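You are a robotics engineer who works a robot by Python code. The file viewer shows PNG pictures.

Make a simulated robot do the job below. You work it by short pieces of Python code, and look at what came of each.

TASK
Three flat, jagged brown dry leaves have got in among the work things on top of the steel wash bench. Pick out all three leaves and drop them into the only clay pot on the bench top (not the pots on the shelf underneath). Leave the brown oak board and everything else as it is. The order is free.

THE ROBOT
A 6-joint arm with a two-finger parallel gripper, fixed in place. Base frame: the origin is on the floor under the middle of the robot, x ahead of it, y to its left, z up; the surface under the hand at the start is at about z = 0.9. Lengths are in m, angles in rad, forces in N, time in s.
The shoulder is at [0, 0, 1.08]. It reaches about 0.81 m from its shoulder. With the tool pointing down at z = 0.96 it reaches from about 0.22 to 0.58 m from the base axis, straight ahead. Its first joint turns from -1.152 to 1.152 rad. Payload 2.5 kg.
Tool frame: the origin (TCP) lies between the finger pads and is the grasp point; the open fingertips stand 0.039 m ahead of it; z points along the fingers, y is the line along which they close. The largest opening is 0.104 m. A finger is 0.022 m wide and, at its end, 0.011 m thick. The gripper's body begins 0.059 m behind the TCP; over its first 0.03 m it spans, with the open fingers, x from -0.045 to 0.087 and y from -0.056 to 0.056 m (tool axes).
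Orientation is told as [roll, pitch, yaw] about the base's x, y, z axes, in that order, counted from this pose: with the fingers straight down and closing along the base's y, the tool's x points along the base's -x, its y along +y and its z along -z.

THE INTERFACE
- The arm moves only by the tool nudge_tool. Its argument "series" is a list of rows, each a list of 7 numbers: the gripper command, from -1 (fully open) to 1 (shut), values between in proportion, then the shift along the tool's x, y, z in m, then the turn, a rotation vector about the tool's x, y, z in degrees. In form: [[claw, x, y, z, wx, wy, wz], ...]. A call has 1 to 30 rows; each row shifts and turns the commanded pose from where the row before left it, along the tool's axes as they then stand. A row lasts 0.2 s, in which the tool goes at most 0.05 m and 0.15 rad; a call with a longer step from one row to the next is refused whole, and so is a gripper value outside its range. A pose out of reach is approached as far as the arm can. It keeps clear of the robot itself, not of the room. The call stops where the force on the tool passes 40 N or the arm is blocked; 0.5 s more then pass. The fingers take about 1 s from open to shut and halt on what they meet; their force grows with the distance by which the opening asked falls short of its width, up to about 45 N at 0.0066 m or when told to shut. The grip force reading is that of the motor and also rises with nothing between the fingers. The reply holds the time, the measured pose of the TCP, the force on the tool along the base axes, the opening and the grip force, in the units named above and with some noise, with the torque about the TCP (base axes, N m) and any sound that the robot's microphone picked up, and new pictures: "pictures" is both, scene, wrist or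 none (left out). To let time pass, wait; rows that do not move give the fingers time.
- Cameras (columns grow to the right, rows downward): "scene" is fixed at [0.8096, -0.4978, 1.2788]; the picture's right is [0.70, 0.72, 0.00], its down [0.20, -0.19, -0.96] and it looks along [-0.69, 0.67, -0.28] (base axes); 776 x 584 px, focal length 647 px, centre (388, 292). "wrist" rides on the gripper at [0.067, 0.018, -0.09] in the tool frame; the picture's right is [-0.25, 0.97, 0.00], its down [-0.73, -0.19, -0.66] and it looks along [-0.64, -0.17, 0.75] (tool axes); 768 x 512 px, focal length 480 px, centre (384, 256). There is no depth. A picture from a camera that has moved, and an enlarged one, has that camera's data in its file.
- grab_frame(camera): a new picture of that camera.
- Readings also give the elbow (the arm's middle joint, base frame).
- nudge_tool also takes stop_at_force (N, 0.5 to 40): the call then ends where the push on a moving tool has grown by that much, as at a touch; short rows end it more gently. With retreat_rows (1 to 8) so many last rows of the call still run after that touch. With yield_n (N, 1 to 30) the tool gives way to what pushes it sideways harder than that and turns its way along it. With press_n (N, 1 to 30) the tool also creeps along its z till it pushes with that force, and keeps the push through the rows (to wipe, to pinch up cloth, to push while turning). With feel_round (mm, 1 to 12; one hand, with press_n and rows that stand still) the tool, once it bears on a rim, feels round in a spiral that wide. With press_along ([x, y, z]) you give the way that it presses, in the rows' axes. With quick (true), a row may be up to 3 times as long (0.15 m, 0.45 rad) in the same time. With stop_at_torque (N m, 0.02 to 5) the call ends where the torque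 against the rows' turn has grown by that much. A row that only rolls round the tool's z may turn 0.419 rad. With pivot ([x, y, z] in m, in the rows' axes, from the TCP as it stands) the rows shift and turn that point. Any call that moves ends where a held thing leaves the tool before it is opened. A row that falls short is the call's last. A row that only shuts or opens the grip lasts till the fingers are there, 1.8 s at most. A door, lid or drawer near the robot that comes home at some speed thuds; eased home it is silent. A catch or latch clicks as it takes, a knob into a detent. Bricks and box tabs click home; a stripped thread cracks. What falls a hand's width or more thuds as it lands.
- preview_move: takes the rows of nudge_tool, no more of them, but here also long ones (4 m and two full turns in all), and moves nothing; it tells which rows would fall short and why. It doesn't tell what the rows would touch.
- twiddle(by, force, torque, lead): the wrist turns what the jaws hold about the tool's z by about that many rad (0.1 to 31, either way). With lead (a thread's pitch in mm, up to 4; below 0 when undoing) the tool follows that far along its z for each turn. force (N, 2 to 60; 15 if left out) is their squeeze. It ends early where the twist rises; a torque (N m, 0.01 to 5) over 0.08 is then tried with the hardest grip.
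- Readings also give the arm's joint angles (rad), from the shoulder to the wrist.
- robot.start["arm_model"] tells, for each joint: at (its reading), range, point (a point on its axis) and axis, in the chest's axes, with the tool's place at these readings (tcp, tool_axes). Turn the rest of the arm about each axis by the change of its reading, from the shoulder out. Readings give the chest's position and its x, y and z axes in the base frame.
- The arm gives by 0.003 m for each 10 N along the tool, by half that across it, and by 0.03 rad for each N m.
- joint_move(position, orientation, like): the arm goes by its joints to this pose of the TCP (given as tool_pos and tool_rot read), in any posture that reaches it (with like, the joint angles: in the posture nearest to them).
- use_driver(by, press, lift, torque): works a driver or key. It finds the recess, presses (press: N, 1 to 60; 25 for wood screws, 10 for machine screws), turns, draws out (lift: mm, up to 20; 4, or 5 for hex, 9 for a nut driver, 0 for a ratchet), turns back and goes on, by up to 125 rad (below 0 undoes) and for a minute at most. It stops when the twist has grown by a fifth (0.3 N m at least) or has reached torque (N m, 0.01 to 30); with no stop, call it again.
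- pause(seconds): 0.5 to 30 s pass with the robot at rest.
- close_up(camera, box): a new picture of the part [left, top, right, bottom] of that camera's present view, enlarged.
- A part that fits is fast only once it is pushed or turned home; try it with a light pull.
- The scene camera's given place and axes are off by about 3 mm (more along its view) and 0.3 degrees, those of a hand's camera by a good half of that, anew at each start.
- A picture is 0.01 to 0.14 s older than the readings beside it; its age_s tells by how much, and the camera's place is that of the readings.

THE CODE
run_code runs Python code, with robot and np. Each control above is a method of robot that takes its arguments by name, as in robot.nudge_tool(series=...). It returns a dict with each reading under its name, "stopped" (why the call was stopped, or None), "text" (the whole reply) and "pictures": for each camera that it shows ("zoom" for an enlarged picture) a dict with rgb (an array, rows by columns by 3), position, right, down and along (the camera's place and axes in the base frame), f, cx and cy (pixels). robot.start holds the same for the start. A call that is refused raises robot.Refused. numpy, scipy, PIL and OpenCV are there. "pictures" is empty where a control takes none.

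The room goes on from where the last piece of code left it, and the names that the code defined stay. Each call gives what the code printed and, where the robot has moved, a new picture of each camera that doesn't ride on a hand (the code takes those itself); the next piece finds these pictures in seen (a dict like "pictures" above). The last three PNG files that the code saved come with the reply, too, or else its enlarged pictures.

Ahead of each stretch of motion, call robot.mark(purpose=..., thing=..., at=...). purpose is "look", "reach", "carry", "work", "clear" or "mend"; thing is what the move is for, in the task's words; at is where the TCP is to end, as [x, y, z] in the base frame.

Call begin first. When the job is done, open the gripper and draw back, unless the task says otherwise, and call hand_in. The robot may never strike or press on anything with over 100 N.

Request:
begin()

```text
The code runs in /workdir/runs/start0.
clock: 0.0
tool_pos: [0.2911, 0.0073, 1.3245]
tool_rot: [0.0, 0.0, 0.0]
ft_force: [0.5, -0.2, 0.6]
moment: [-0.02, -0.02, -0.04]
finger_gap: 0.1042
grip_force: 0.1
joint angles: [-0.026, 0.072, 0.0, 1.119, -1.023, 2.55, -0.997]
elbow: [0.0527, 0.0021, 1.4049]
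chest position: [-0.0006, -0.0001, 1.0801]
chest axes: [[1.0, 0.0004, 0.0], [-0.0004, 1.0, 0.0], [0.0, 0.0, 1.0]]
at 0 s; pictures: scene
```

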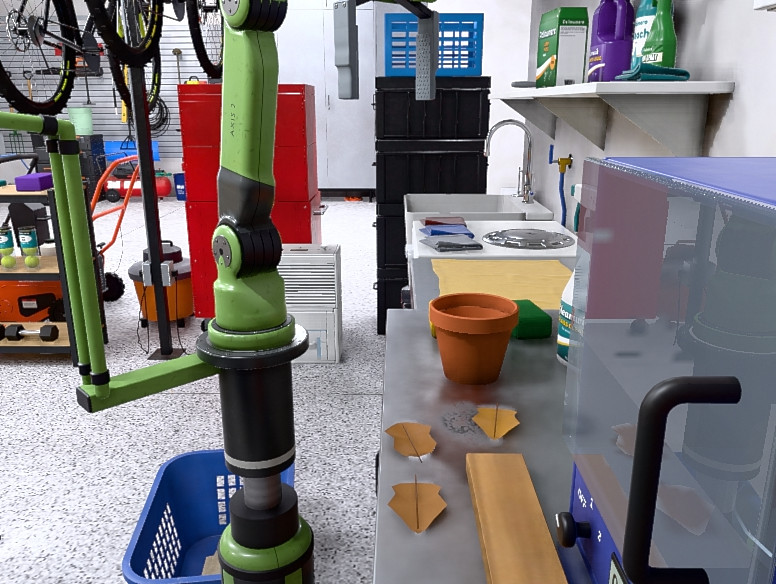

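```python
from PIL import Image
print(robot.start['text'])
print(robot.start['arm_model'])
s = robot.grab_frame(camera='scene')
w = robot.grab_frame(camera='wrist')
W0 = w['pictures']['wrist']; S0 = s['pictures']['scene']
for p in (W0,S0):
    print({k:v for k,v in p.items() if k!='rgb'})
Image.fromarray(W0['rgb']).save('w0.png')
z = robot.close_up(camera='scene', box=[360,270,600,570])
Z0=z['pictures']['zoom']
print({k:v for k,v in Z0.items() if k!='rgb'}, Z0['rgb'].shape)
Image.fromarray(Z0['rgb']).save('z0.png')
```

```text
clock: 0.0
tool_pos: [0.2911, 0.0073, 1.3245]
tool_rot: [0.0, 0.0, 0.0]
ft_force: [0.5, -0.2, 0.6]
moment: [-0.02, -0.02, -0.04]
finger_gap: 0.1042
grip_force: 0.1
joint angles: [-0.026, 0.072, 0.0, 1.119, -1.023, 2.55, -0.997]
elbow: [0.0527, 0.0021, 1.4049]
chest position: [-0.0006, -0.0001, 1.0801]
chest axes: [[1.0, 0.0004, 0.0], [-0.0004, 1.0, 0.0], [0.0, 0.0, 1.0]]
{'at': [-0.02601, 0.07103, 0.0, 1.11841, -1.02276, 2.54923, -0.99728], 'range': [[-1.11701, 1.11701], [-1.46608, 2.05949], [0.0, 0.0], [0.03491, 2.56563], [-2.86234, 2.86234], [-2.86234, 2.86234], [-3.00197, 3.00197]], 'point': [[0.0, 0.0, -0.115], [0.0, 0.0, 0.0], [0.007, 0.0002, 0.0988], [0.0507, 0.0013, 0.3272], [0.1207, 0.0031, 0.3848], [0.291, 0.0075, 0.4531], [0.291, 0.0076, 0.3891]], 'axis': [[0.0, 0.0, -1.0], [-0.0259, 0.9997, 0.0], [0.0, 0.0, 0.0], [-0.0259, 0.9997, 0.0], [0.9279, 0.0241, 0.3722], [0.7274, 0.4702, -0.4999], [0.0003, 0.0002, -1.0]], 'slides': [False, False, False, False, False, False, False], 'tcp': [0.2911, 0.0076, 0.2446], 'tool_axes': [[-1.0, -0.0004, -0.0003], [-0.0004, 1.0, 0.0002], [0.0003, 0.0002, -1.0]]}
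{'position': array([0.2235, 0.0263, 1.4143]), 'right': array([2.527e-01, 9.675e-01, 2.000e-04]), 'down': array([ 0.7291, -0.1906,  0.6574]), 'along': array([ 0.6361, -0.166 , -0.7535]), 'f': 480.4, 'cx': 384.0, 'cy': 256.0, 'age_s': 0.055}
{'position': array([ 0.8096, -0.4978,  1.2788]), 'right': array([0.6964, 0.7176, 0.    ]), 'down': array([ 0.1992, -0.1933, -0.9607]), 'along': array([-0.6894,  0.6691, -0.2776]), 'f': 647.1, 'cx': 388.0, 'cy': 292.0, 'age_s': 0.048}
{'position': array([ 0.8096, -0.4978,  1.2788]), 'right': array([0.6964, 0.7176, 0.    ]), 'down': array([ 0.1992, -0.1933, -0.9607]), 'along': array([-0.6894,  0.6691, -0.2776]), 'f': 1259.7, 'cx': 208.9, 'cy': 42.8, 'age_s': 0.048} (584, 776, 3)
at 0 s; pictures: w0.png, z0.png
```

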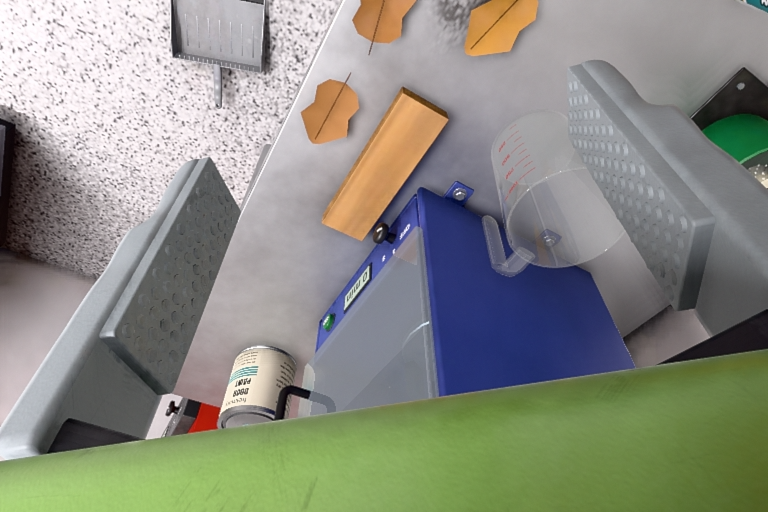

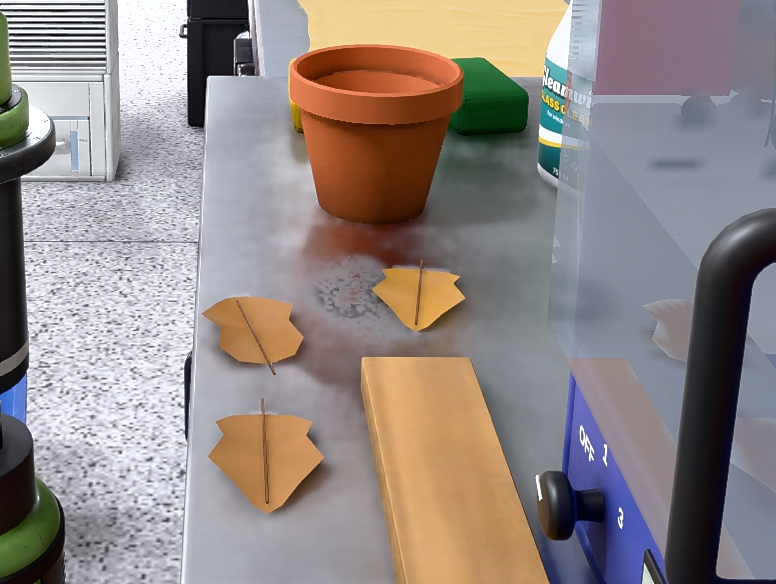

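```python
def zoom(cam, box, name):
    z = robot.close_up(camera=cam, box=box)['pictures']['zoom']
    Image.fromarray(z['rgb']).save(name)
    print(name,{k:v for k,v in z.items() if k in('f','cx','cy')}, z['rgb'].shape)
    return z
ZA=zoom('scene',[370,405,530,545],'za.png')
ZW=zoom('wrist',[290,0,560,180],'zw.png')
ZP=zoom('scene',[405,280,555,400],'zp.png')
```

```text
za.png {'f': 2699.4, 'cx': 129.4, 'cy': -471.4} (584, 776, 3)
zw.png {'f': 1366.5, 'cx': 267.4, 'cy': 728.2} (512, 768, 3)
zp.png {'f': 3149.4, 'cx': -59.7, 'cy': 58.4} (584, 776, 3)
at 0 s; pictures: za.png, zw.png, zp.png
```

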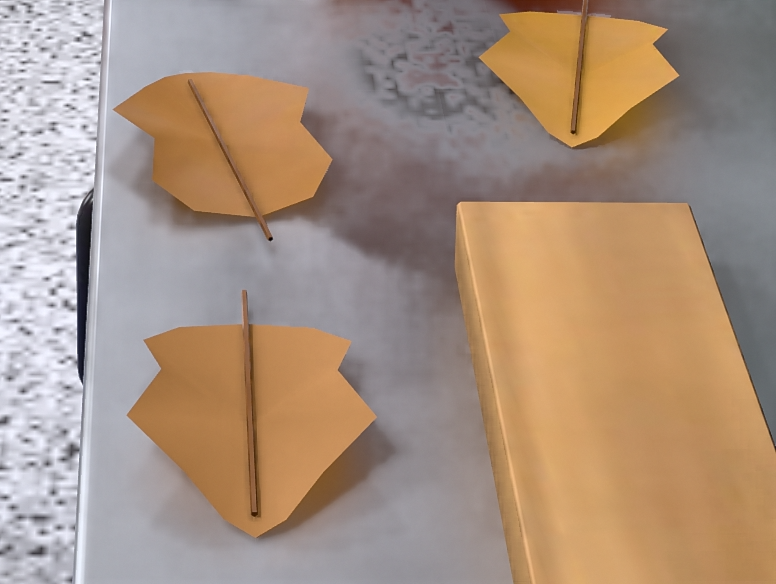

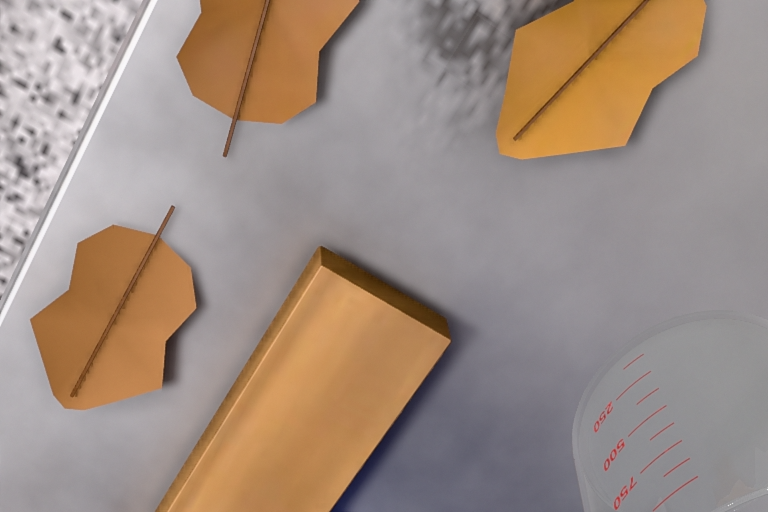

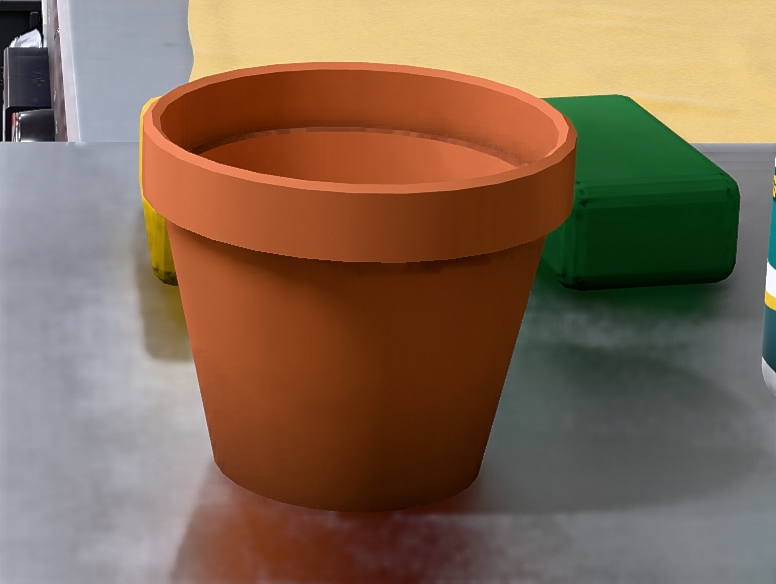

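```python
np.set_printoptions(precision=4, suppress=True)
def ray(p,u,v):
    d=np.array(p['along'])+np.array(p['right'])*(u-p['cx'])/p['f']+np.array(p['down'])*(v-p['cy'])/p['f']
    return np.array(p['position']), d/np.linalg.norm(d)
def onz(p,u,v,z):
    o,d=ray(p,u,v); return o+d*(z-o[2])/d[2]
def tri(*obs):
    A=np.zeros((3,3));b=np.zeros(3);rs=[]
    for p,u,v in obs:
        o,d=ray(p,u,v);M=np.eye(3)-np.outer(d,d);A+=M;b+=M@o;rs.append((o,M))
    x=np.linalg.solve(A,b)
    return x,[round(float(np.linalg.norm(M@(x-o))),4) for o,M in rs]
def proj(p,x):
    r=np.array(x)-p['position'];z=r@p['along']
    return np.array([p['cx']+p['f']*(r@p['right'])/z,p['cy']+p['f']*(r@p['down'])/z])
pairs={
'A stem':((244.5,291),(173,206)),
'A ribtip':((255,515),(73,396)),
'A tip':((256,538),(66,408)),
'A L wide':((127,415),(30,320)),
'A L notch':((161,369),(69,290)),
'A L 2':((144,340),(78,242)),
'A R wide':((377,417),(162,388)),
'A R notch':((339,370),(165,341)),
'A R 2':((351,341),(196,307)),
'B stem':((271,239),(225,156)),
'B L':((153,179),(177,57)),
'B L b':((194,211),(193,96)),
'B R':((333,160),(316,103)),
'B R b':((314,197),(284,124)),
'B R notch':((301,122),(319,53)),
'C ribtip':((574,132),(515,138)),
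'C tip':((573,148),(499,155)),
'C L wide':((479,58),(516,30)),
'C R wide':((679,75),(626,145)),
'C R notch':((654,45),(653,88)),
'C R 2':((668,29),(698,56)),
'board TL':((459,203),(322,265)),
'board TR':((690,204),(450,341)),
'board BL':((455,268),(321,246)),
}
P={}
for k,(a,b) in pairs.items():
    P[k],e=tri((ZA,*a),(ZW,*b));print(k,P[k],e)
```

```text
A stem [ 0.3964 -0.0555  0.9027] [0.0004, 0.0004]
A ribtip [ 0.46   -0.1186  0.9022] [0.0008, 0.0008]
A tip [ 0.4649 -0.1234  0.9013] [0.0008, 0.0008]
A L wide [ 0.4218 -0.1213  0.9102] [0.0006, 0.0006]
A L notch [ 0.4141 -0.1025  0.9101] [0.0007, 0.0007]
A L 2 [ 0.3988 -0.0935  0.9067] [0.0005, 0.0005]
A R wide [ 0.4622 -0.0803  0.9101] [0.0006, 0.0006]
A R notch [ 0.4435 -0.0729  0.9101] [0.0003, 0.0003]
A R 2 [ 0.4344 -0.0578  0.9069] [0.0005, 0.0005]
B stem [ 0.3838 -0.0319  0.9024] [0.0005, 0.0005]
B L [ 0.3462 -0.0384  0.9072] [0.0006, 0.0006]
B L b [ 0.3608 -0.0372  0.9032] [0.0006, 0.0006]
B R [0.373  0.0045 0.907 ] [0.0006, 0.0006]
B R b [ 0.3781 -0.0085  0.903 ] [0.0007, 0.0007]
B R notch [0.3565 0.0094 0.9103] [0.0005, 0.0005]
C ribtip [0.4044 0.0713 0.9024] [0.0003, 0.0003]
C tip [0.409  0.0649 0.9017] [0.0003, 0.0003]
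C L wide [0.3665 0.0757 0.91  ] [0.0004, 0.0004]
C R wide [0.4138 0.1085 0.9104] [0.0005, 0.0005]
C R notch [0.3971 0.1194 0.9099] [0.0002, 0.0002]
C R 2 [0.3912 0.1355 0.9075] [0.0004, 0.0004]
board TL [ 0.4252 -0.0059  0.9198] [0.0006, 0.0006]
board TR [0.467  0.0353 0.9202] [0.0001, 0.0001]
board BL [ 0.4252 -0.006   0.9011] [0.0009, 0.0009]
at 0 s; pictures: none, as the robot has not moved
```

```python
import cv2
from scipy.optimize import least_squares
rim=[(143,122),(160,96),(220,73),(340,62),(450,72),(530,93),(576,133),(560,161),(490,184),(385,193),(280,186),(190,163),(155,142)]
base=[(215,465),(235,484),(290,504),(350,511),(420,505),(470,487)]
def res(q):
    cx,cy,zt,R,r=q
    return [np.hypot(*(onz(ZP,u,v,zt)[:2]-[cx,cy]))-R for u,v in rim]+[np.hypot(*(onz(ZP,u,v,0.9005)[:2]-[cx,cy]))-r for u,v in base]
o=least_squares(res,[0.27,0.18,1.0,0.065,0.04]);print(o.x,np.round(o.fun,4))
POT=o.x
for k,uv,z in [('B ribtip',(191,82),0.9023),('B L wide',(113,109),0.910),('B L notch',(155,138),0.910),('B R wide',(308,88),0.910),('C L notch',(510,32),0.910),('C L 2',(500,14),0.907)]:
    P[k]=onz(ZA,*uv,z);print(k,P[k])
P['C stem']=onz(Z0,421,260,0.9025);print(P['C stem'])
def top(p,z,x0=0.15,x1=0.85,y0=-0.4,y1=0.4,s=1000):
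    xs=np.arange(x1,x0,-1/s);ys=np.arange(y1,y0,-1/s)
    X,Y=np.meshgrid(xs,ys,indexing='ij')
    r=np.stack([X,Y,np.full_like(X,z)],-1)-p['position']
    d=r@p['along'];u=p['cx']+p['f']*(r@p['right'])/d;v=p['cy']+p['f']*(r@p['down'])/d
    u[d<0]=-1
    return cv2.remap(p['rgb'],u.astype('f4'),v.astype('f4'),cv2.INTER_LINEAR)
Image.fromarray(np.hstack([top(W0,0.905),top(S0,0.905)])).save('top.png')
# cabinet corner
print('cab base corner',onz(W0,420,187,0.9), onz(W0,320,322,0.9))
```

```text
[0.264  0.2018 1.0051 0.0635 0.0409] [-0.0007 -0.001  -0.0001  0.001   0.0004  0.0003 -0.0009 -0.0003 -0.0003
  0.0003  0.0011  0.0005 -0.0003 -0.0003  0.0003  0.0003 -0.0001 -0.0006
  0.0003]
B ribtip [0.3077 0.0146 0.9023]
B L wide [ 0.3139 -0.0231  0.91  ]
B L notch [ 0.3339 -0.0262  0.91  ]
B R wide [0.3438 0.0256 0.91  ]
C L notch [0.3622 0.095  0.91  ]
C L 2 [0.349  0.1072 0.907 ]
[0.353  0.1445 0.9025]
cab base corner [ 0.5573 -0.0138  0.9   ] [ 0.7683 -0.2227  0.9   ]
at 0 s; pictures: top.png
```

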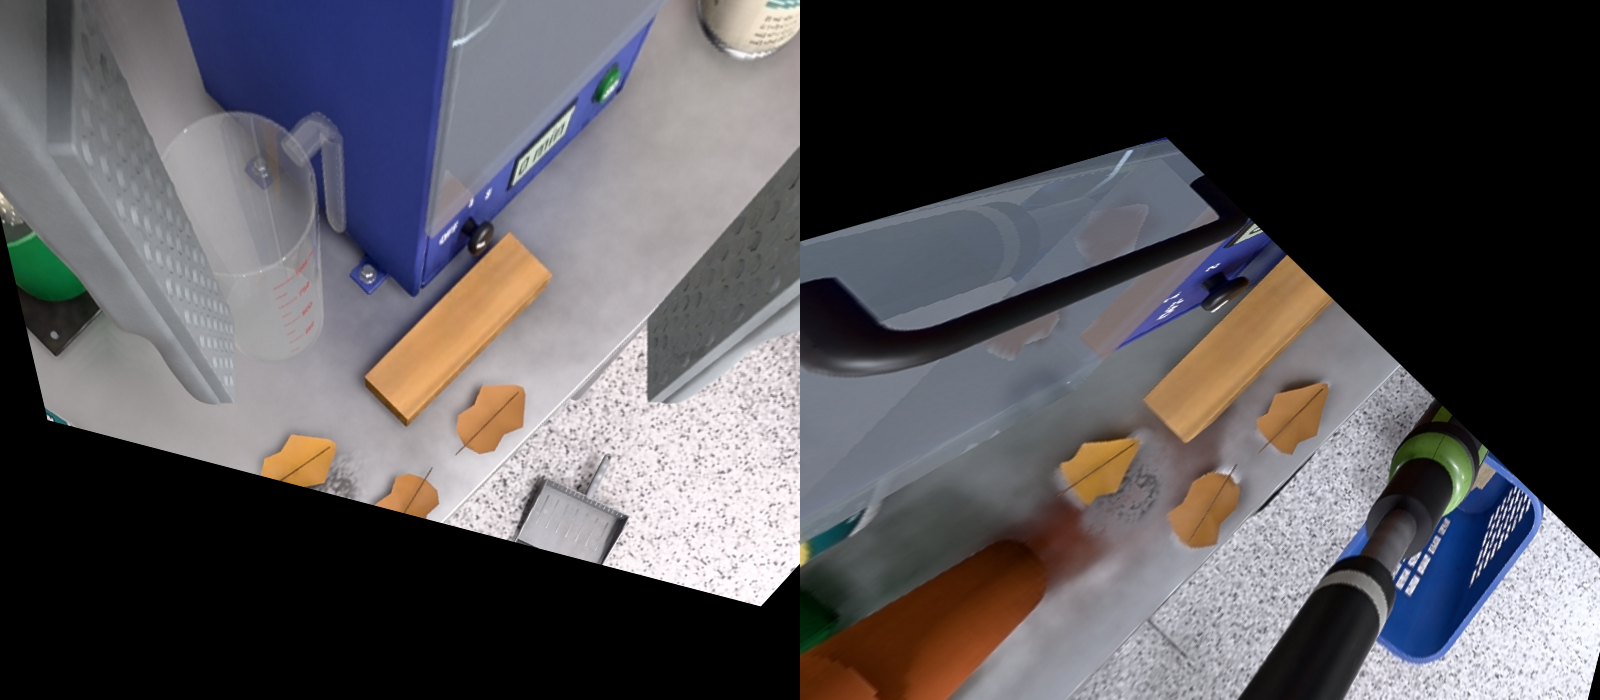

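```python
from scipy.spatial.transform import Rotation as Rot, Slerp
from scipy.interpolate import BSpline
R0=np.diag([-1.,1,-1])
def Rof(rpy): return Rot.from_euler('xyz',rpy).as_matrix()@R0
def Ryaw(deg,tilt=0): return Rof([0,0,np.radians(deg)])@Rot.from_euler('y',tilt,degrees=True).as_matrix()
def claw(g): return float(np.clip(1-g/0.052,-1,1))
st={'p':np.array(robot.start['tool_pos']),'R':Rof(robot.start['tool_rot']),'c':-1.0}
def row(p0,Ra,p1,Rb,c):
    return [float(c),*map(float,Ra.T@(np.array(p1)-p0)),*map(float,Rot.from_matrix(Ra.T@Rb).as_rotvec(degrees=True))]
def plan(ctrl,R1,c1=None,v=0.04,wmax=0.12,rspan=(0,1),nmin=3):
    pts=np.array([st['p']]+[np.array(c,float) for c in ctrl]);n=len(pts);k=min(2,n-1)
    kn=np.r_[[0]*k,np.linspace(0,1,n-k+1),[1]*k]
    C=BSpline(kn,pts,k)(np.linspace(0,1,600));S=np.r_[0,np.cumsum(np.linalg.norm(np.diff(C,axis=0),axis=1))]
    sl=Slerp([0,1],Rot.from_matrix([st['R'],R1]));c1=st['c'] if c1 is None else c1
    for N in range(nmin,31):
        t=(np.arange(N)+.5)/N;w=np.minimum(1,np.minimum(t,1-t)/0.3);s=np.cumsum(w)/w.sum()
        rows=[];path=[];p,R=st['p'],st['R']
        for si in s:
            q=np.array([np.interp(si*S[-1],S,C[:,j]) for j in range(3)])
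            a=float(np.clip((si-rspan[0])/(rspan[1]-rspan[0]),0,1));Q=sl(a).as_matrix()
            rows.append(row(p,R,q,Q,st['c']+(c1-st['c'])*a));p,R=q,Q;path.append(q)
        A=np.array(rows)
        if np.linalg.norm(A[:,1:4],axis=1).max()<=v and np.radians(np.linalg.norm(A[:,4:],axis=1).max())<=wmax: break
    return rows,np.array(path)
def run(rows,**kw):
    r=robot.nudge_tool(series=rows,**kw)
    if r['stopped']:
        st['p']=np.array(r['tool_pos']);st['R']=Rof(r['tool_rot'])
    else:
        for x in rows:
            st['p']=st['p']+st['R']@np.array(x[1:4]);st['R']=st['R']@Rot.from_rotvec(x[4:],degrees=True).as_matrix()
    st['c']=rows[-1][0]
    print(r['text']);print('cmd',st['p'])
    return r
L={'B':(np.array([0.3452,-0.0084]),-31.6),'A':(np.array([0.4288,-0.0877]),-44.7),'C':(np.array([0.3797,0.1072]),-55.0)}
for tilt in (0,20,-20):
    rows=[];p,R=st['p'],st['R']
    for k in 'BAC':
        xy,yw=L[k]
        for q,Q in [([*xy,1.0],Ryaw(yw)),([*xy,0.941],Ryaw(yw)),([*xy,1.07],Ryaw(yw)),([*POT[:2],1.09],Ryaw(-30,tilt)),([*POT[:2],1.03],Ryaw(-30,tilt)),([*POT[:2],1.09],Ryaw(-30,tilt))]:
            rows.append(row(p,R,q,Q,-0.4));p,R=np.array(q),Q
    print(tilt,robot.preview_move(series=rows)['text'])
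```

```text
0 every row is in reach
20 every row is in reach
-20 every row is in reach
at 0 s; pictures: scene
```

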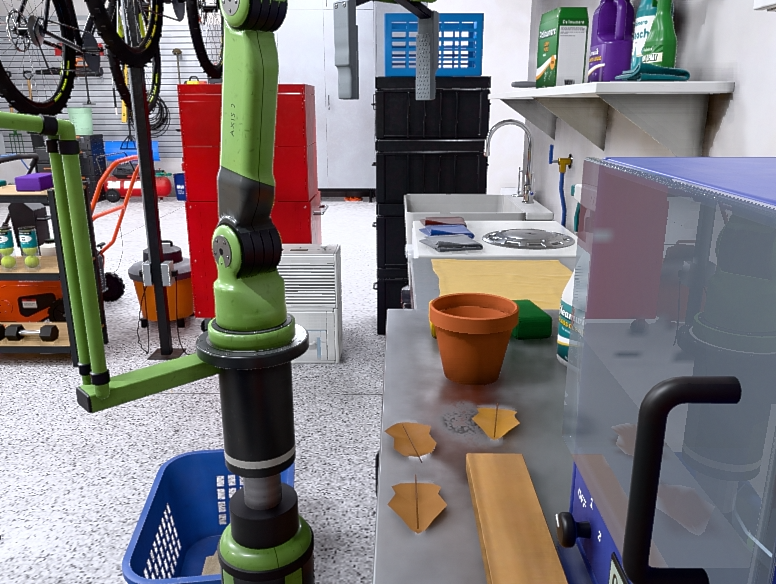

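```python
xy,yw=L['B']
robot.mark(purpose='reach',thing='first dry leaf',at=[*map(float,xy),0.942])
rows,path=plan([[*xy,1.12],[*xy,0.985]],Ryaw(yw),claw(0.072),rspan=(0,0.9))
print(len(rows),robot.preview_move(series=rows)['text'])
r=run(rows,pictures='both')
W1=r['pictures']['wrist'];Image.fromarray(W1['rgb']).save('w1.png')
Z1=zoom('scene',[290,170,590,480],'z1.png')
```

```text
13 every row is in reach
clock: 3.0
tool_pos: [0.3454, -0.0101, 0.9856]
tool_rot: [-0.004, 0.002, -0.545]
ft_force: [-0.2, 0.2, 0.0]
moment: [-0.01, -0.01, 0.0]
finger_gap: 0.0724
grip_force: 0.0
joint angles: [0.026, 0.375, 0.0, 2.04, -0.223, 0.848, 0.298]
elbow: [0.1472, -0.001, 1.3776]
joints allow a turn about the tool's z of: [2.618, -3.316]
chest position: [-0.0006, -0.0001, 1.0801]
chest axes: [[1.0, 0.0, 0.0], [0.0, 1.0, 0.0], [0.0, 0.0, 1.0]]
cmd [ 0.3452 -0.0084  0.985 ]
z1.png {'f': 1219.1, 'cx': 290.0, 'cy': 229.8} (584, 776, 3)
at 3 s; pictures: scene, w1.png, z1.png
```

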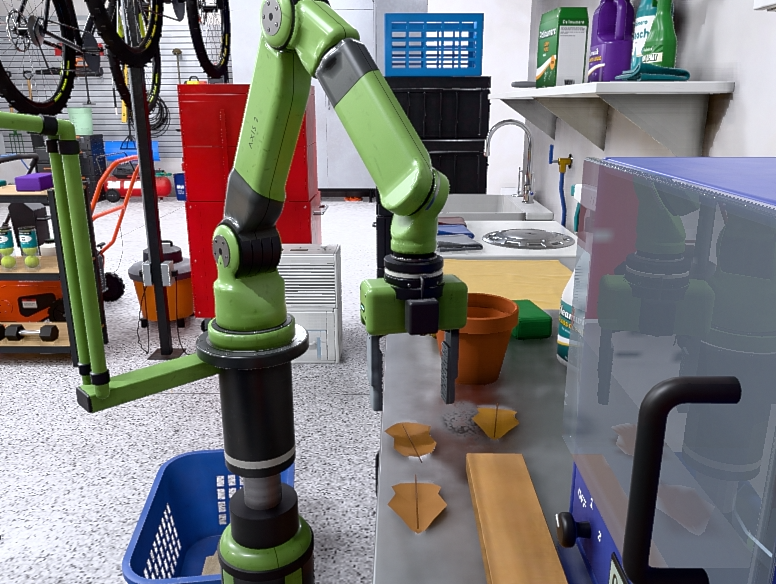

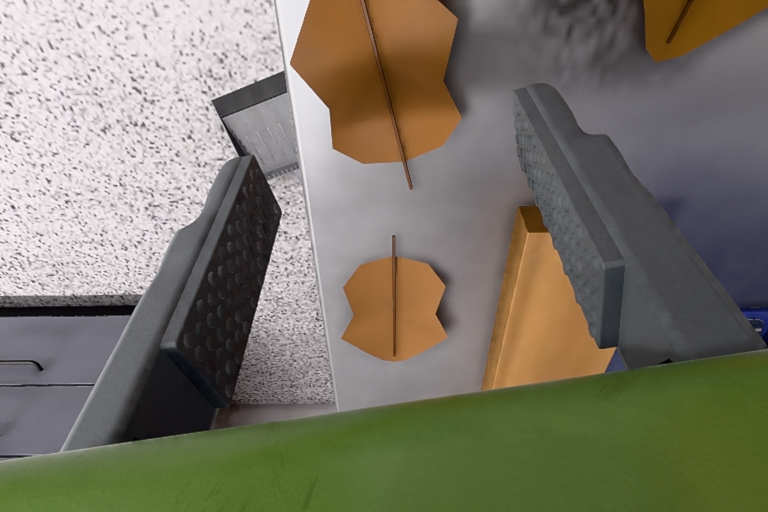

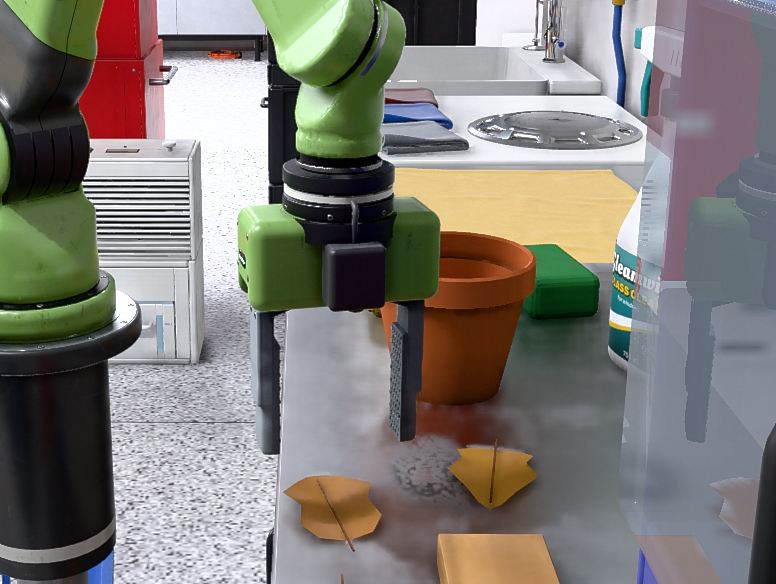

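```python
for k,a,b in [('B stem',(271,239),(411,189)),('B L wide',(113,109),(290,64)),('B L notch',(155,138),(329,108)),('B L',(153,179),(332,149)),('B R wide',(308,88),(458,19)),('B R notch',(301,122),(444,81)),('B R',(333,160),(462,119)),
  ('A stem',(244.5,291),(394,236)),('A L notch',(161,369),(354,315)),('A R notch',(339,370),(436,314)),('C tip',(573,148),(655,61))]:
    x,e=tri((ZA,*a),(W1,*b));print(k,x,e,P[k], onz(W1,*b,P[k][2]))
p=np.array(r['tool_pos']);R=Rof(r['tool_rot'])
im=W1['rgb'].copy();im2=Z1['rgb'].copy()
for sx in(-.011,.011):
  for sy in(-.0362,.0362):
    x=p+R@[sx,sy,0.039]
    cv2.circle(im,tuple(map(int,proj(W1,x))),3,(255,0,0),-1);cv2.circle(im2,tuple(map(int,proj(Z1,x))),2,(255,0,0),-1)
    x[2]=0.91
    cv2.circle(im,tuple(map(int,proj(W1,x))),3,(0,0,255),-1);cv2.circle(im2,tuple(map(int,proj(Z1,x))),2,(0,0,255),-1)
for sx in(-.045,0,.087):
  for sy in(-.056,.056):
    cv2.circle(im2,tuple(map(int,proj(Z1,p+R@[sx,sy,-0.059]))),3,(255,0,255),-1)
cv2.circle(im2,tuple(map(int,proj(Z1,W1['position']))),3,(0,255,255),-1)
Image.fromarray(im).save('a.png');Image.fromarray(im2).save('b.png')
```

```text
B stem [ 0.3835 -0.031   0.9019] [0.0009, 0.0009] [ 0.3838 -0.0319  0.9024] [ 0.3839 -0.0302  0.9024]
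B L wide [ 0.3141 -0.0219  0.9094] [0.0011, 0.0011] [ 0.3139 -0.0231  0.91  ] [ 0.3148 -0.0209  0.91  ]
B L notch [ 0.3337 -0.0247  0.9092] [0.001, 0.001] [ 0.3339 -0.0262  0.91  ] [ 0.3343 -0.0237  0.91  ]
B L [ 0.3459 -0.0377  0.9066] [0.0009, 0.0009] [ 0.3462 -0.0384  0.9072] [ 0.3464 -0.0368  0.9072]
B R wide [0.344  0.027  0.9097] [0.0011, 0.0011] [0.3438 0.0256 0.91  ] [0.3447 0.0278 0.91  ]
B R notch [0.3559 0.0108 0.9096] [0.001, 0.001] [0.3565 0.0094 0.9103] [0.3564 0.0116 0.9103]
B R [0.3726 0.0055 0.9065] [0.0009, 0.0009] [0.373  0.0045 0.907 ] [0.3731 0.0062 0.907 ]
A stem [ 0.3962 -0.0542  0.902 ] [0.0011, 0.0011] [ 0.3964 -0.0555  0.9027] [ 0.3966 -0.0531  0.9027]
A L notch [ 0.4137 -0.1013  0.9092] [0.0013, 0.0013] [ 0.4141 -0.1025  0.9101] [ 0.414  -0.0996  0.9101]
A R notch [ 0.4431 -0.0713  0.9093] [0.0011, 0.0011] [ 0.4435 -0.0729  0.9101] [ 0.4433 -0.07    0.9101]
C tip [0.4079 0.0664 0.9007] [0.0003, 0.0003] [0.409  0.0649 0.9017] [0.4075 0.0664 0.9017]
at 3 s; pictures: a.png, b.png
```

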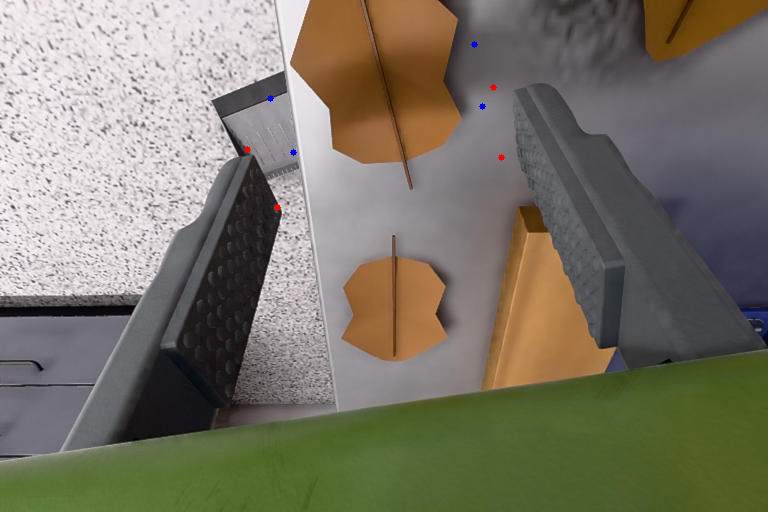

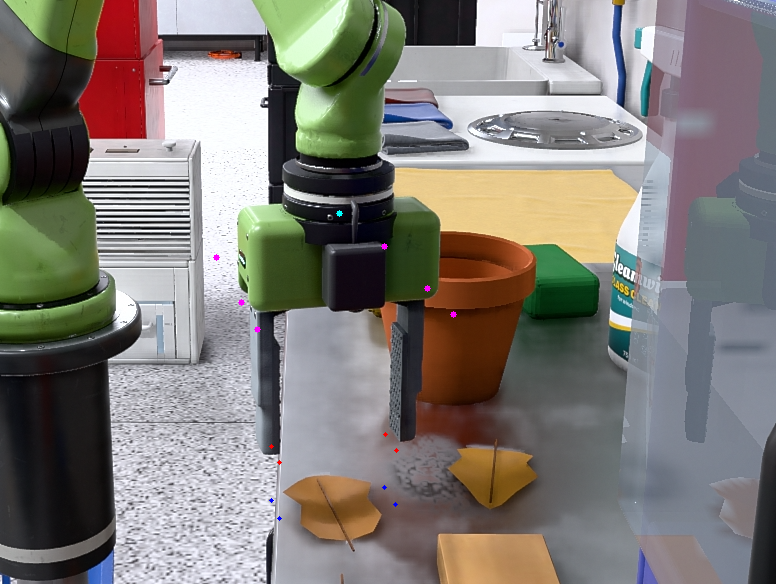

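```python
g=robot.grab_frame(camera='wrist');print(g['text']);W1b=g['pictures']['wrist']
ZF=zoom('scene',[355,360,475,470],'zf.png')
ZG=zoom('wrist',[200,40,600,260],'zg.png')
def intool(pic,p,R,u,v,z=0.039):
    o,d=ray(pic,u,v);o=R.T@(o-p);d=R.T@d;return o+d*(z-o[2])/d[2]
for uv in [(253,155),(281,212),(514,91),(520,165)]: print(uv,intool(W1,p,R,*uv))
for uv in [(209,158),(240,210),(568,67),(569,135)]: print(uv,intool(W0,np.array(robot.start['tool_pos']),R0,*uv))
```

```text
taken
zf.png {'f': 3435.7, 'cx': 244.7, 'cy': -361.0} (584, 776, 3)
zg.png {'f': 922.4, 'cx': 353.3, 'cy': 459.5} (512, 768, 3)
(253, 155) [ 0.0088 -0.0356  0.039 ]
(281, 212) [-0.0128 -0.0356  0.039 ]
(514, 91) [0.0087 0.0416 0.039 ]
(520, 165) [-0.015   0.0415  0.039 ]
(209, 158) [ 0.0102 -0.0506  0.039 ]
(240, 210) [-0.0098 -0.0501  0.039 ]
(568, 67) [0.0108 0.0546 0.039 ]
(569, 135) [-0.0095  0.0547  0.039 ]
at 3 s; pictures: zf.png, zg.png
```

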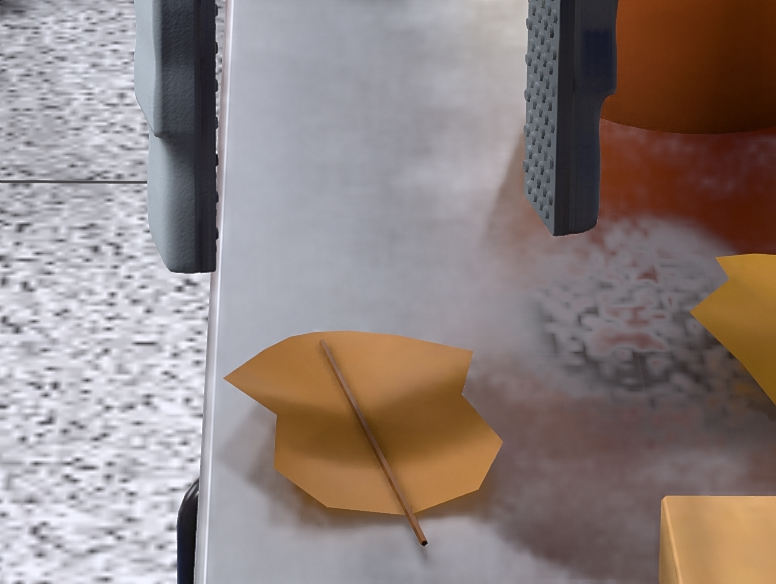

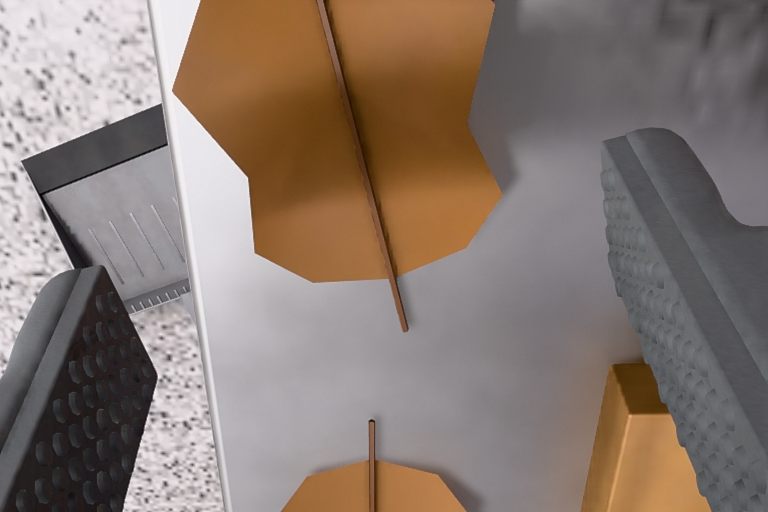

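```python
for a,b in [((214,272),(157,378)),((555,236),(612,280)),((526,200),(603,141))]:
    x,e=tri((ZF,*a),(ZG,*b));print(x,e,R.T@(x-p))
print(ZG['position'],W1['position'])
for uv in [(358,99),(421,100)]:
    o,d=ray(S0,*uv);p0=np.array(robot.start['tool_pos']);t=(p0[0]+0.011-o[0])/d[0];print(o+d*t-p0)
for uv in [(214,272),(555,236)]:
    o,d=ray(ZF,*uv);o=R.T@(o-p);d=R.T@d;print(o+d*(-0.011-o[0])/d[0])
```

```text
[ 0.336  -0.0455  0.9512] [0.0012, 0.0012] [-0.0104 -0.0349  0.0345]
[0.3745 0.0182 0.9518] [0.0008, 0.0008] [-0.0103  0.0394  0.0336]
[0.3565 0.0297 0.9504] [0.001, 0.001] [0.0111 0.0399 0.0351]
[0.298  0.0427 1.075 ] [0.298  0.0427 1.075 ]
[ 0.011  -0.0545 -0.0399]
[ 0.011   0.038  -0.0404]
[-0.011  -0.0363  0.0338]
[-0.011   0.0384  0.0334]
at 3 s; pictures: none, as the robot has not moved
```

```python
def ony(pic,p,R,u,v,y):
    o,d=ray(pic,u,v);o=R.T@(o-p);d=R.T@d;return o+d*(y-o[1])/d[1]
p0=np.array(robot.start['tool_pos'])
for off in (0,0.002):
  print('off',off)
  for uv,s in [((209,158),-1),((240,210),-1),((112,337),-1),((170,394),-1),((568,67),1),((695,224),1),((677,309),1)]: print('open',uv,ony(W0,p0,R0,*uv,s*0.0521+off))
  for uv,s in [((253,155),-1),((281,212),-1),((175,347),-1),((229,405),-1),((514,91),1),((605,266),1),((599,347),1)]: print('72',uv,ony(W1,p,R,*uv,s*0.0362+off))
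a=Image.fromarray(np.vstack([W0['rgb'],W1b['rgb']])).point(lambda v:int(255*(v/255)**0.7)).resize((1152,1536));a.save('a.png')
Image.fromarray(S0['rgb'][0:120,310:470]).resize((960,720),Image.BICUBIC).save('b.png')
Zh=zoom('scene',[340,260,490,420],'zh.png')
```

```text
off 0
open (209, 158) [ 0.009  -0.0521  0.0418]
open (240, 210) [-0.0121 -0.0521  0.0428]
open (112, 337) [ 0.0089 -0.0521 -0.0285]
open (170, 394) [-0.0124 -0.0521 -0.0282]
open (568, 67) [0.0148 0.0521 0.03  ]
open (695, 224) [ 0.015   0.0521 -0.034 ]
open (677, 309) [-0.0039  0.0521 -0.0339]
72 (253, 155) [ 0.0081 -0.0362  0.0405]
72 (281, 212) [-0.0137 -0.0362  0.0403]
72 (175, 347) [ 0.008  -0.0362 -0.0321]
72 (229, 405) [-0.0138 -0.0362 -0.0313]
72 (514, 91) [0.0237 0.0362 0.0067]
72 (605, 266) [ 0.0237  0.0362 -0.0465]
72 (599, 347) [ 0.0068  0.0362 -0.0459]
off 0.002
open (209, 158) [ 0.0106 -0.0501  0.0381]
open (240, 210) [-0.0098 -0.0501  0.0391]
open (112, 337) [ 0.0105 -0.0501 -0.0303]
open (170, 394) [-0.0101 -0.0501 -0.0299]
open (568, 67) [0.0116 0.0541 0.0373]
open (695, 224) [ 0.0119  0.0541 -0.0306]
open (677, 309) [-0.0082  0.0541 -0.0305]
72 (253, 155) [ 0.0102 -0.0342  0.0359]
72 (281, 212) [-0.0108 -0.0342  0.0357]
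72 (175, 347) [ 0.0101 -0.0342 -0.0341]
72 (229, 405) [-0.0109 -0.0342 -0.0334]
72 (514, 91) [0.0181 0.0382 0.0187]
72 (605, 266) [ 0.0181  0.0382 -0.0411]
72 (599, 347) [-0.0008  0.0382 -0.0404]
zh.png {'f': 2362.0, 'cx': 289.4, 'cy': 116.8} (584, 776, 3)
at 3 s; pictures: a.png, b.png, zh.png
```

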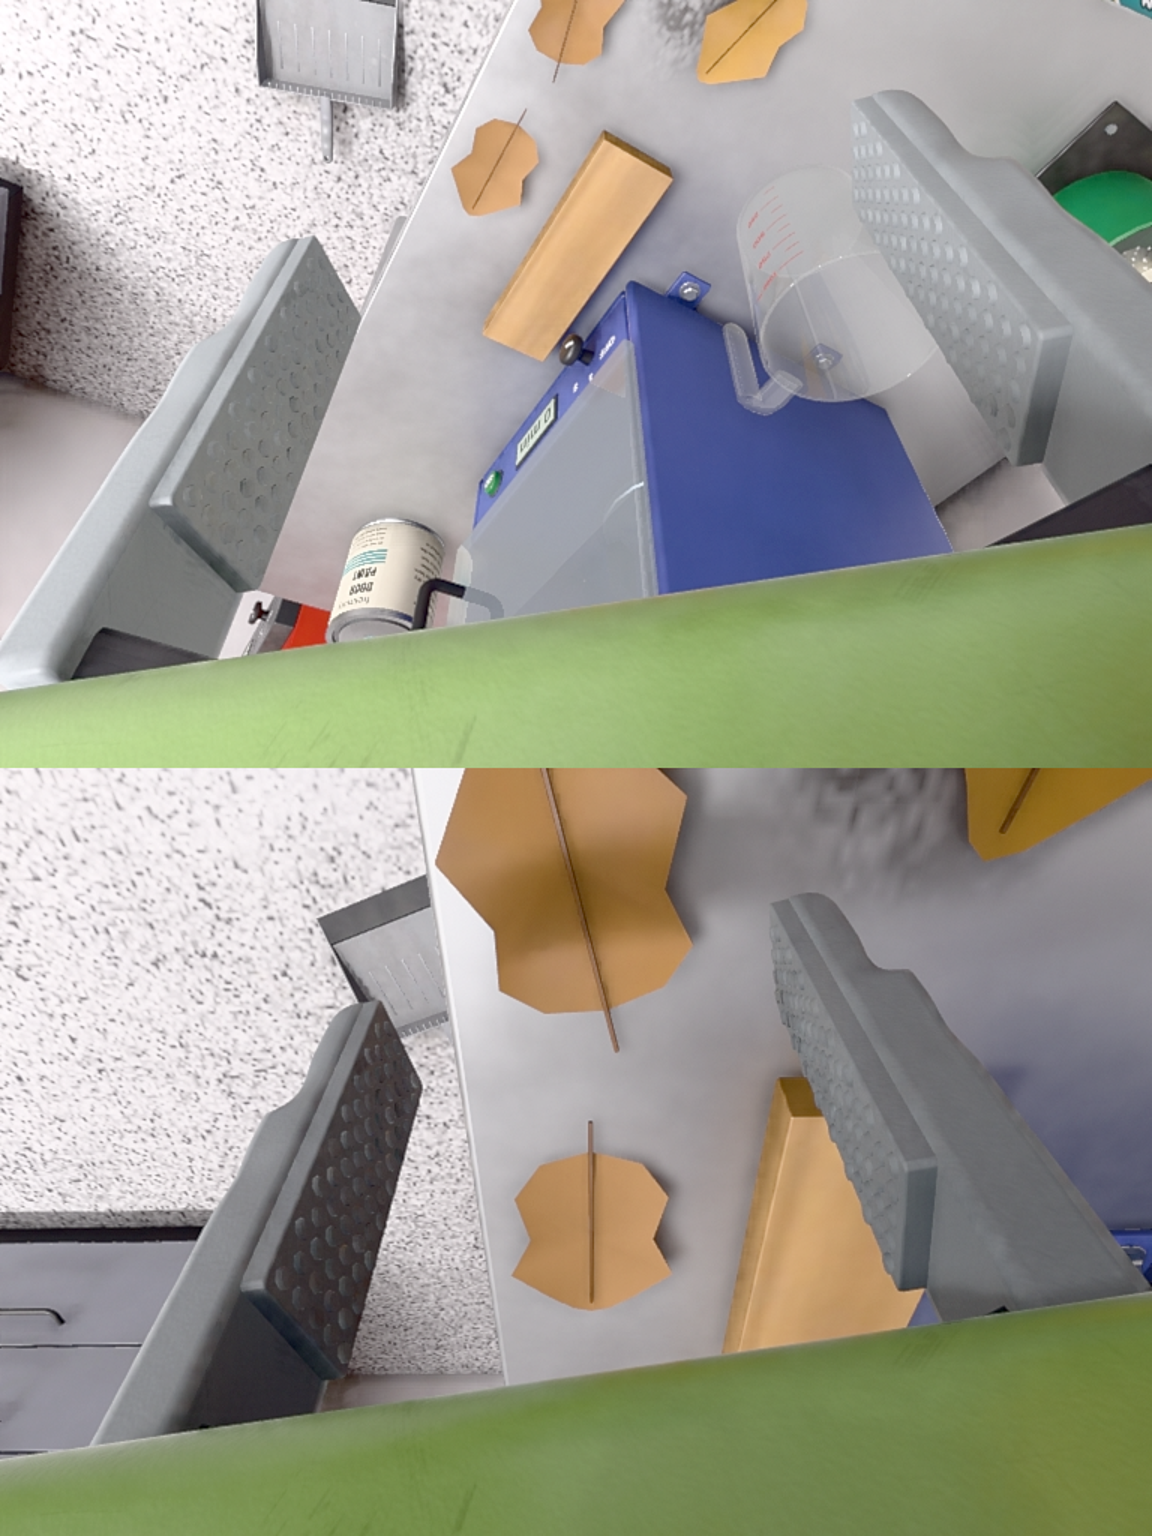

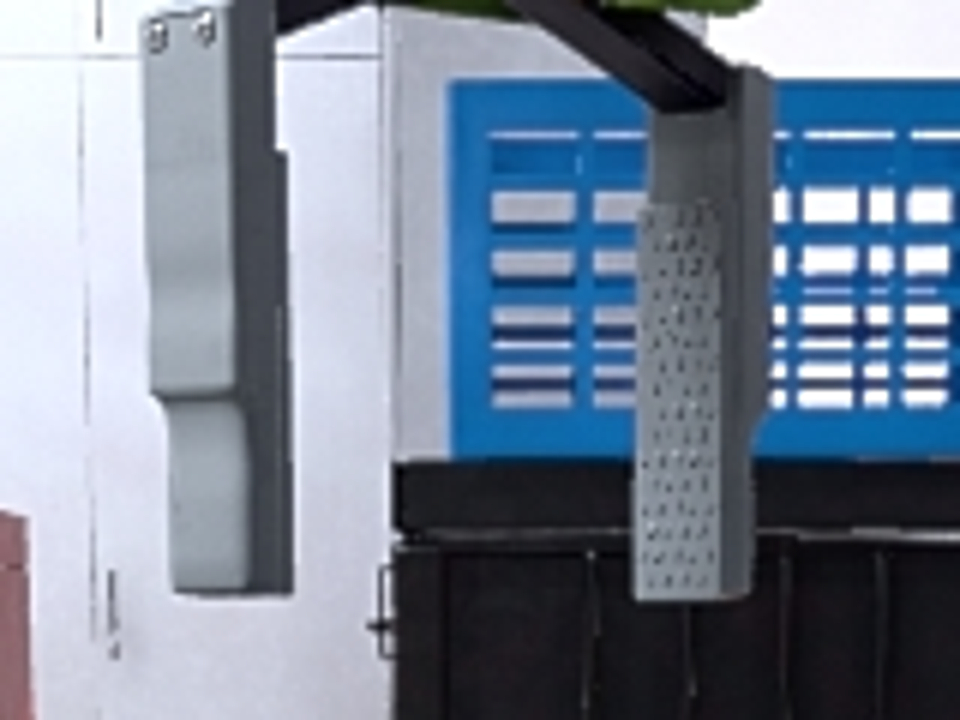

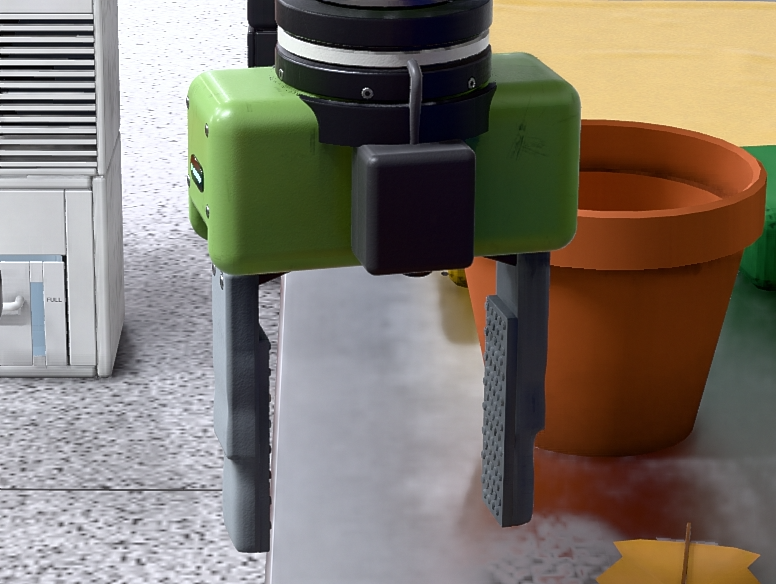

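```python
rows,path=plan([[*xy,0.9365]],Ryaw(yw),claw(0.066),v=0.016)
r=run(rows,pictures='wrist');W2=r['pictures']['wrist']
def pinch(g0=0.066,g1=0.046,dz=0.0026,n=4):
    return [[claw(g0+(g1-g0)*(i+1)/n),0,0,dz/n,0,0,0] for i in range(n)]+[[claw(g1),0,0,0,0,0,0]]
if abs(r['ft_force'][2])<3:
    r=run(pinch(),pictures='wrist')
W3=robot.grab_frame(camera='wrist')['pictures']['wrist']
Image.fromarray(np.vstack([W2['rgb'],W3['rgb']])).save('a.png')
Z2=zoom('scene',[355,385,475,485],'z2.png')
```

```text
clock: 4.5
tool_pos: [0.3456, -0.0064, 0.9357]
tool_rot: [-0.001, 0.002, -0.551]
ft_force: [-0.3, -0.7, 0.3]
moment: [0.01, 0.03, -0.02]
finger_gap: 0.0656
grip_force: 0.1
joint angles: [0.019, 0.49, 0.0, 2.089, -0.169, 0.656, 0.367]
elbow: [0.1803, -0.0059, 1.3584]
joints allow a turn about the tool's z of: [2.618, -3.316]
chest position: [-0.0006, -0.0001, 1.0801]
chest axes: [[1.0, 0.0, 0.0], [0.0, 1.0, 0.0], [0.0, 0.0, 1.0]]
cmd [ 0.3452 -0.0084  0.9365]
clock: 6.5
tool_pos: [0.345, -0.007, 0.9331]
tool_rot: [-0.001, 0.002, -0.551]
ft_force: [0.0, -0.4, -0.1]
moment: [0.0, 0.01, 0.01]
finger_gap: 0.0459
grip_force: 1.5
joint angles: [0.021, 0.494, 0.0, 2.094, -0.168, 0.646, 0.367]
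elbow: [0.181, -0.0063, 1.3553]
joints allow a turn about the tool's z of: [2.618, -3.316]
chest position: [-0.0006, -0.0001, 1.0801]
chest axes: [[1.0, 0.0, 0.0], [0.0, 1.0, 0.0], [0.0, 0.0, 1.0]]
cmd [ 0.3452 -0.0084  0.9339]
z2.png {'f': 3779.2, 'cx': 230.3, 'cy': -543.1} (584, 776, 3)
at 7 s; pictures: scene, a.png, z2.png
```

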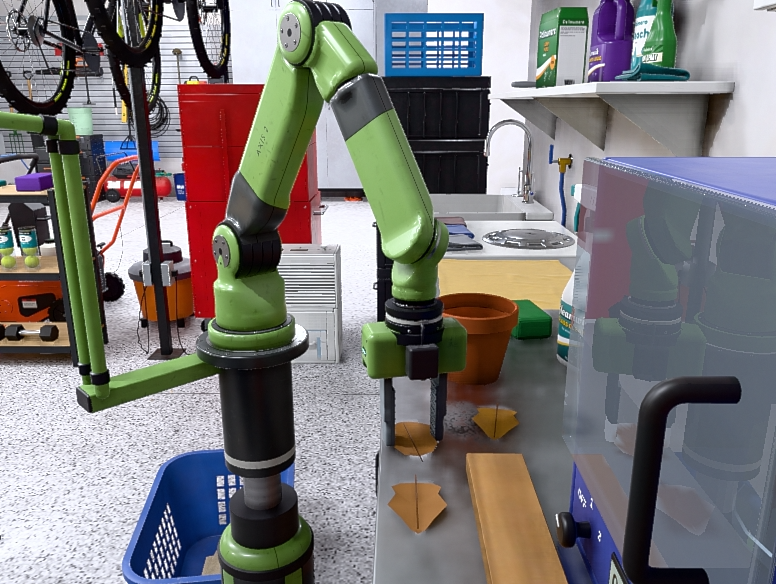

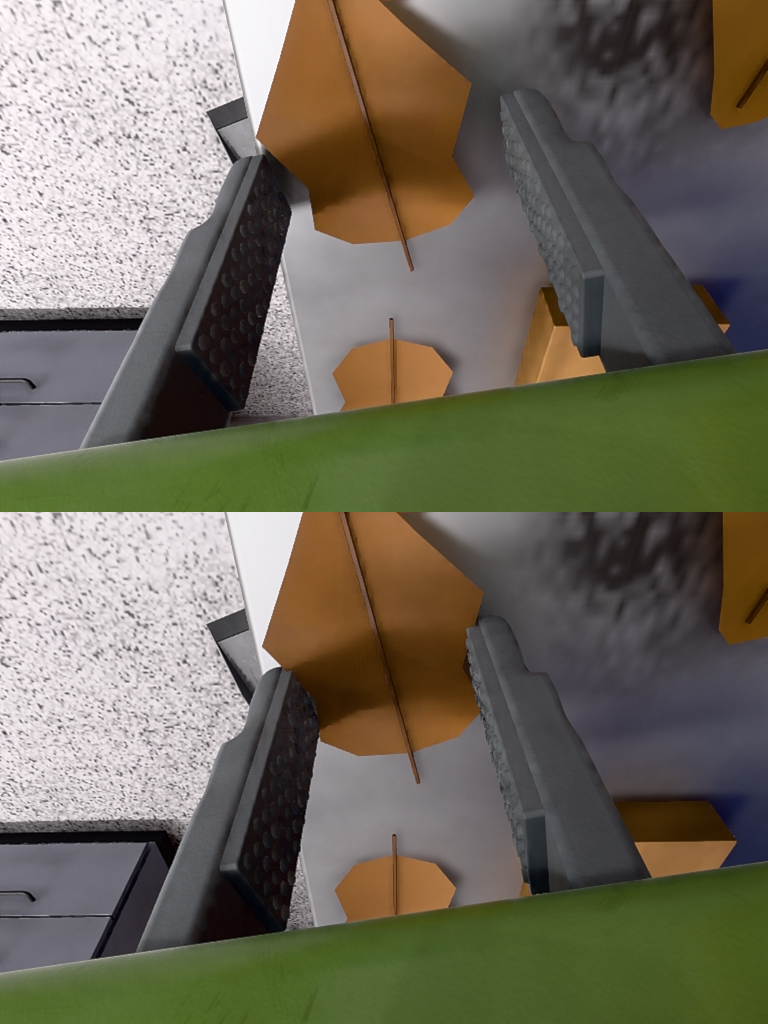

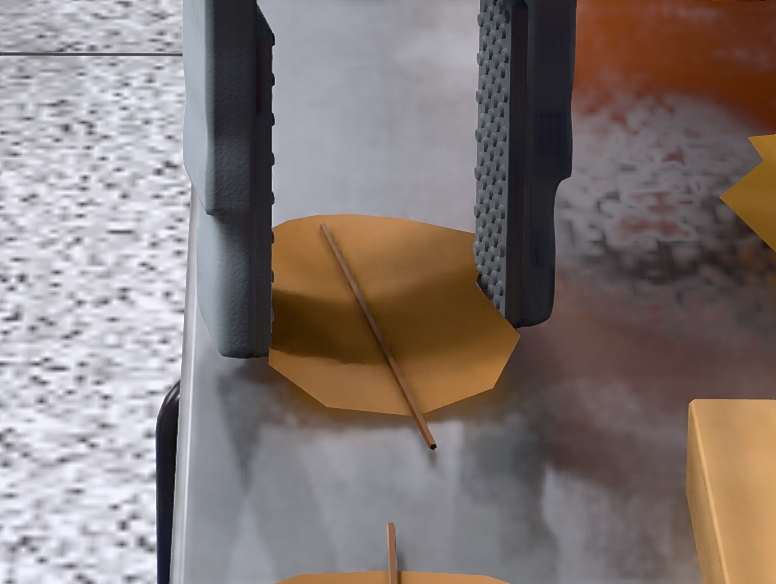

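```python
p=np.array(r['tool_pos']);R=Rof(r['tool_rot'])
for uv in [(269,357),(513,327)]:
    o,d=ray(Z2,*uv);o=R.T@(o-p);d=R.T@d;x=o+d*(-0.011-o[0])/d[0];print(x,p+R@x)
r=run([[claw(0.0428),0,0,0,0,0,0]],pictures='wrist')
W3=robot.grab_frame(camera='wrist')['pictures']['wrist']
Image.fromarray(W3['rgb']).save('a.png')
Z2=zoom('scene',[355,385,475,485],'z2.png')
```

```text
[-0.011  -0.024   0.0275] [ 0.3417 -0.0332  0.9056]
[-0.011   0.0255  0.0269] [0.3677 0.009  0.9061]
clock: 7.3
tool_pos: [0.345, -0.007, 0.9331]
tool_rot: [-0.001, 0.002, -0.551]
ft_force: [0.1, -0.3, -0.4]
mean force: [0.2, 0.12, -0.27]
moment: [0.0, 0.0, 0.0]
finger_gap: 0.0459
grip_force: 14.8
joint angles: [0.021, 0.494, 0.0, 2.094, -0.166, 0.646, 0.367]
elbow: [0.1815, -0.0034, 1.3576]
joints allow a turn about the tool's z of: [2.618, -3.316]
chest position: [-0.0006, -0.0001, 1.0801]
chest axes: [[1.0, 0.0, 0.0], [0.0, 1.0, 0.0], [0.0, 0.0, 1.0]]
cmd [ 0.3452 -0.0084  0.9339]
z2.png {'f': 3779.2, 'cx': 230.3, 'cy': -543.1} (584, 776, 3)
at 7 s; pictures: scene, a.png, z2.png
```

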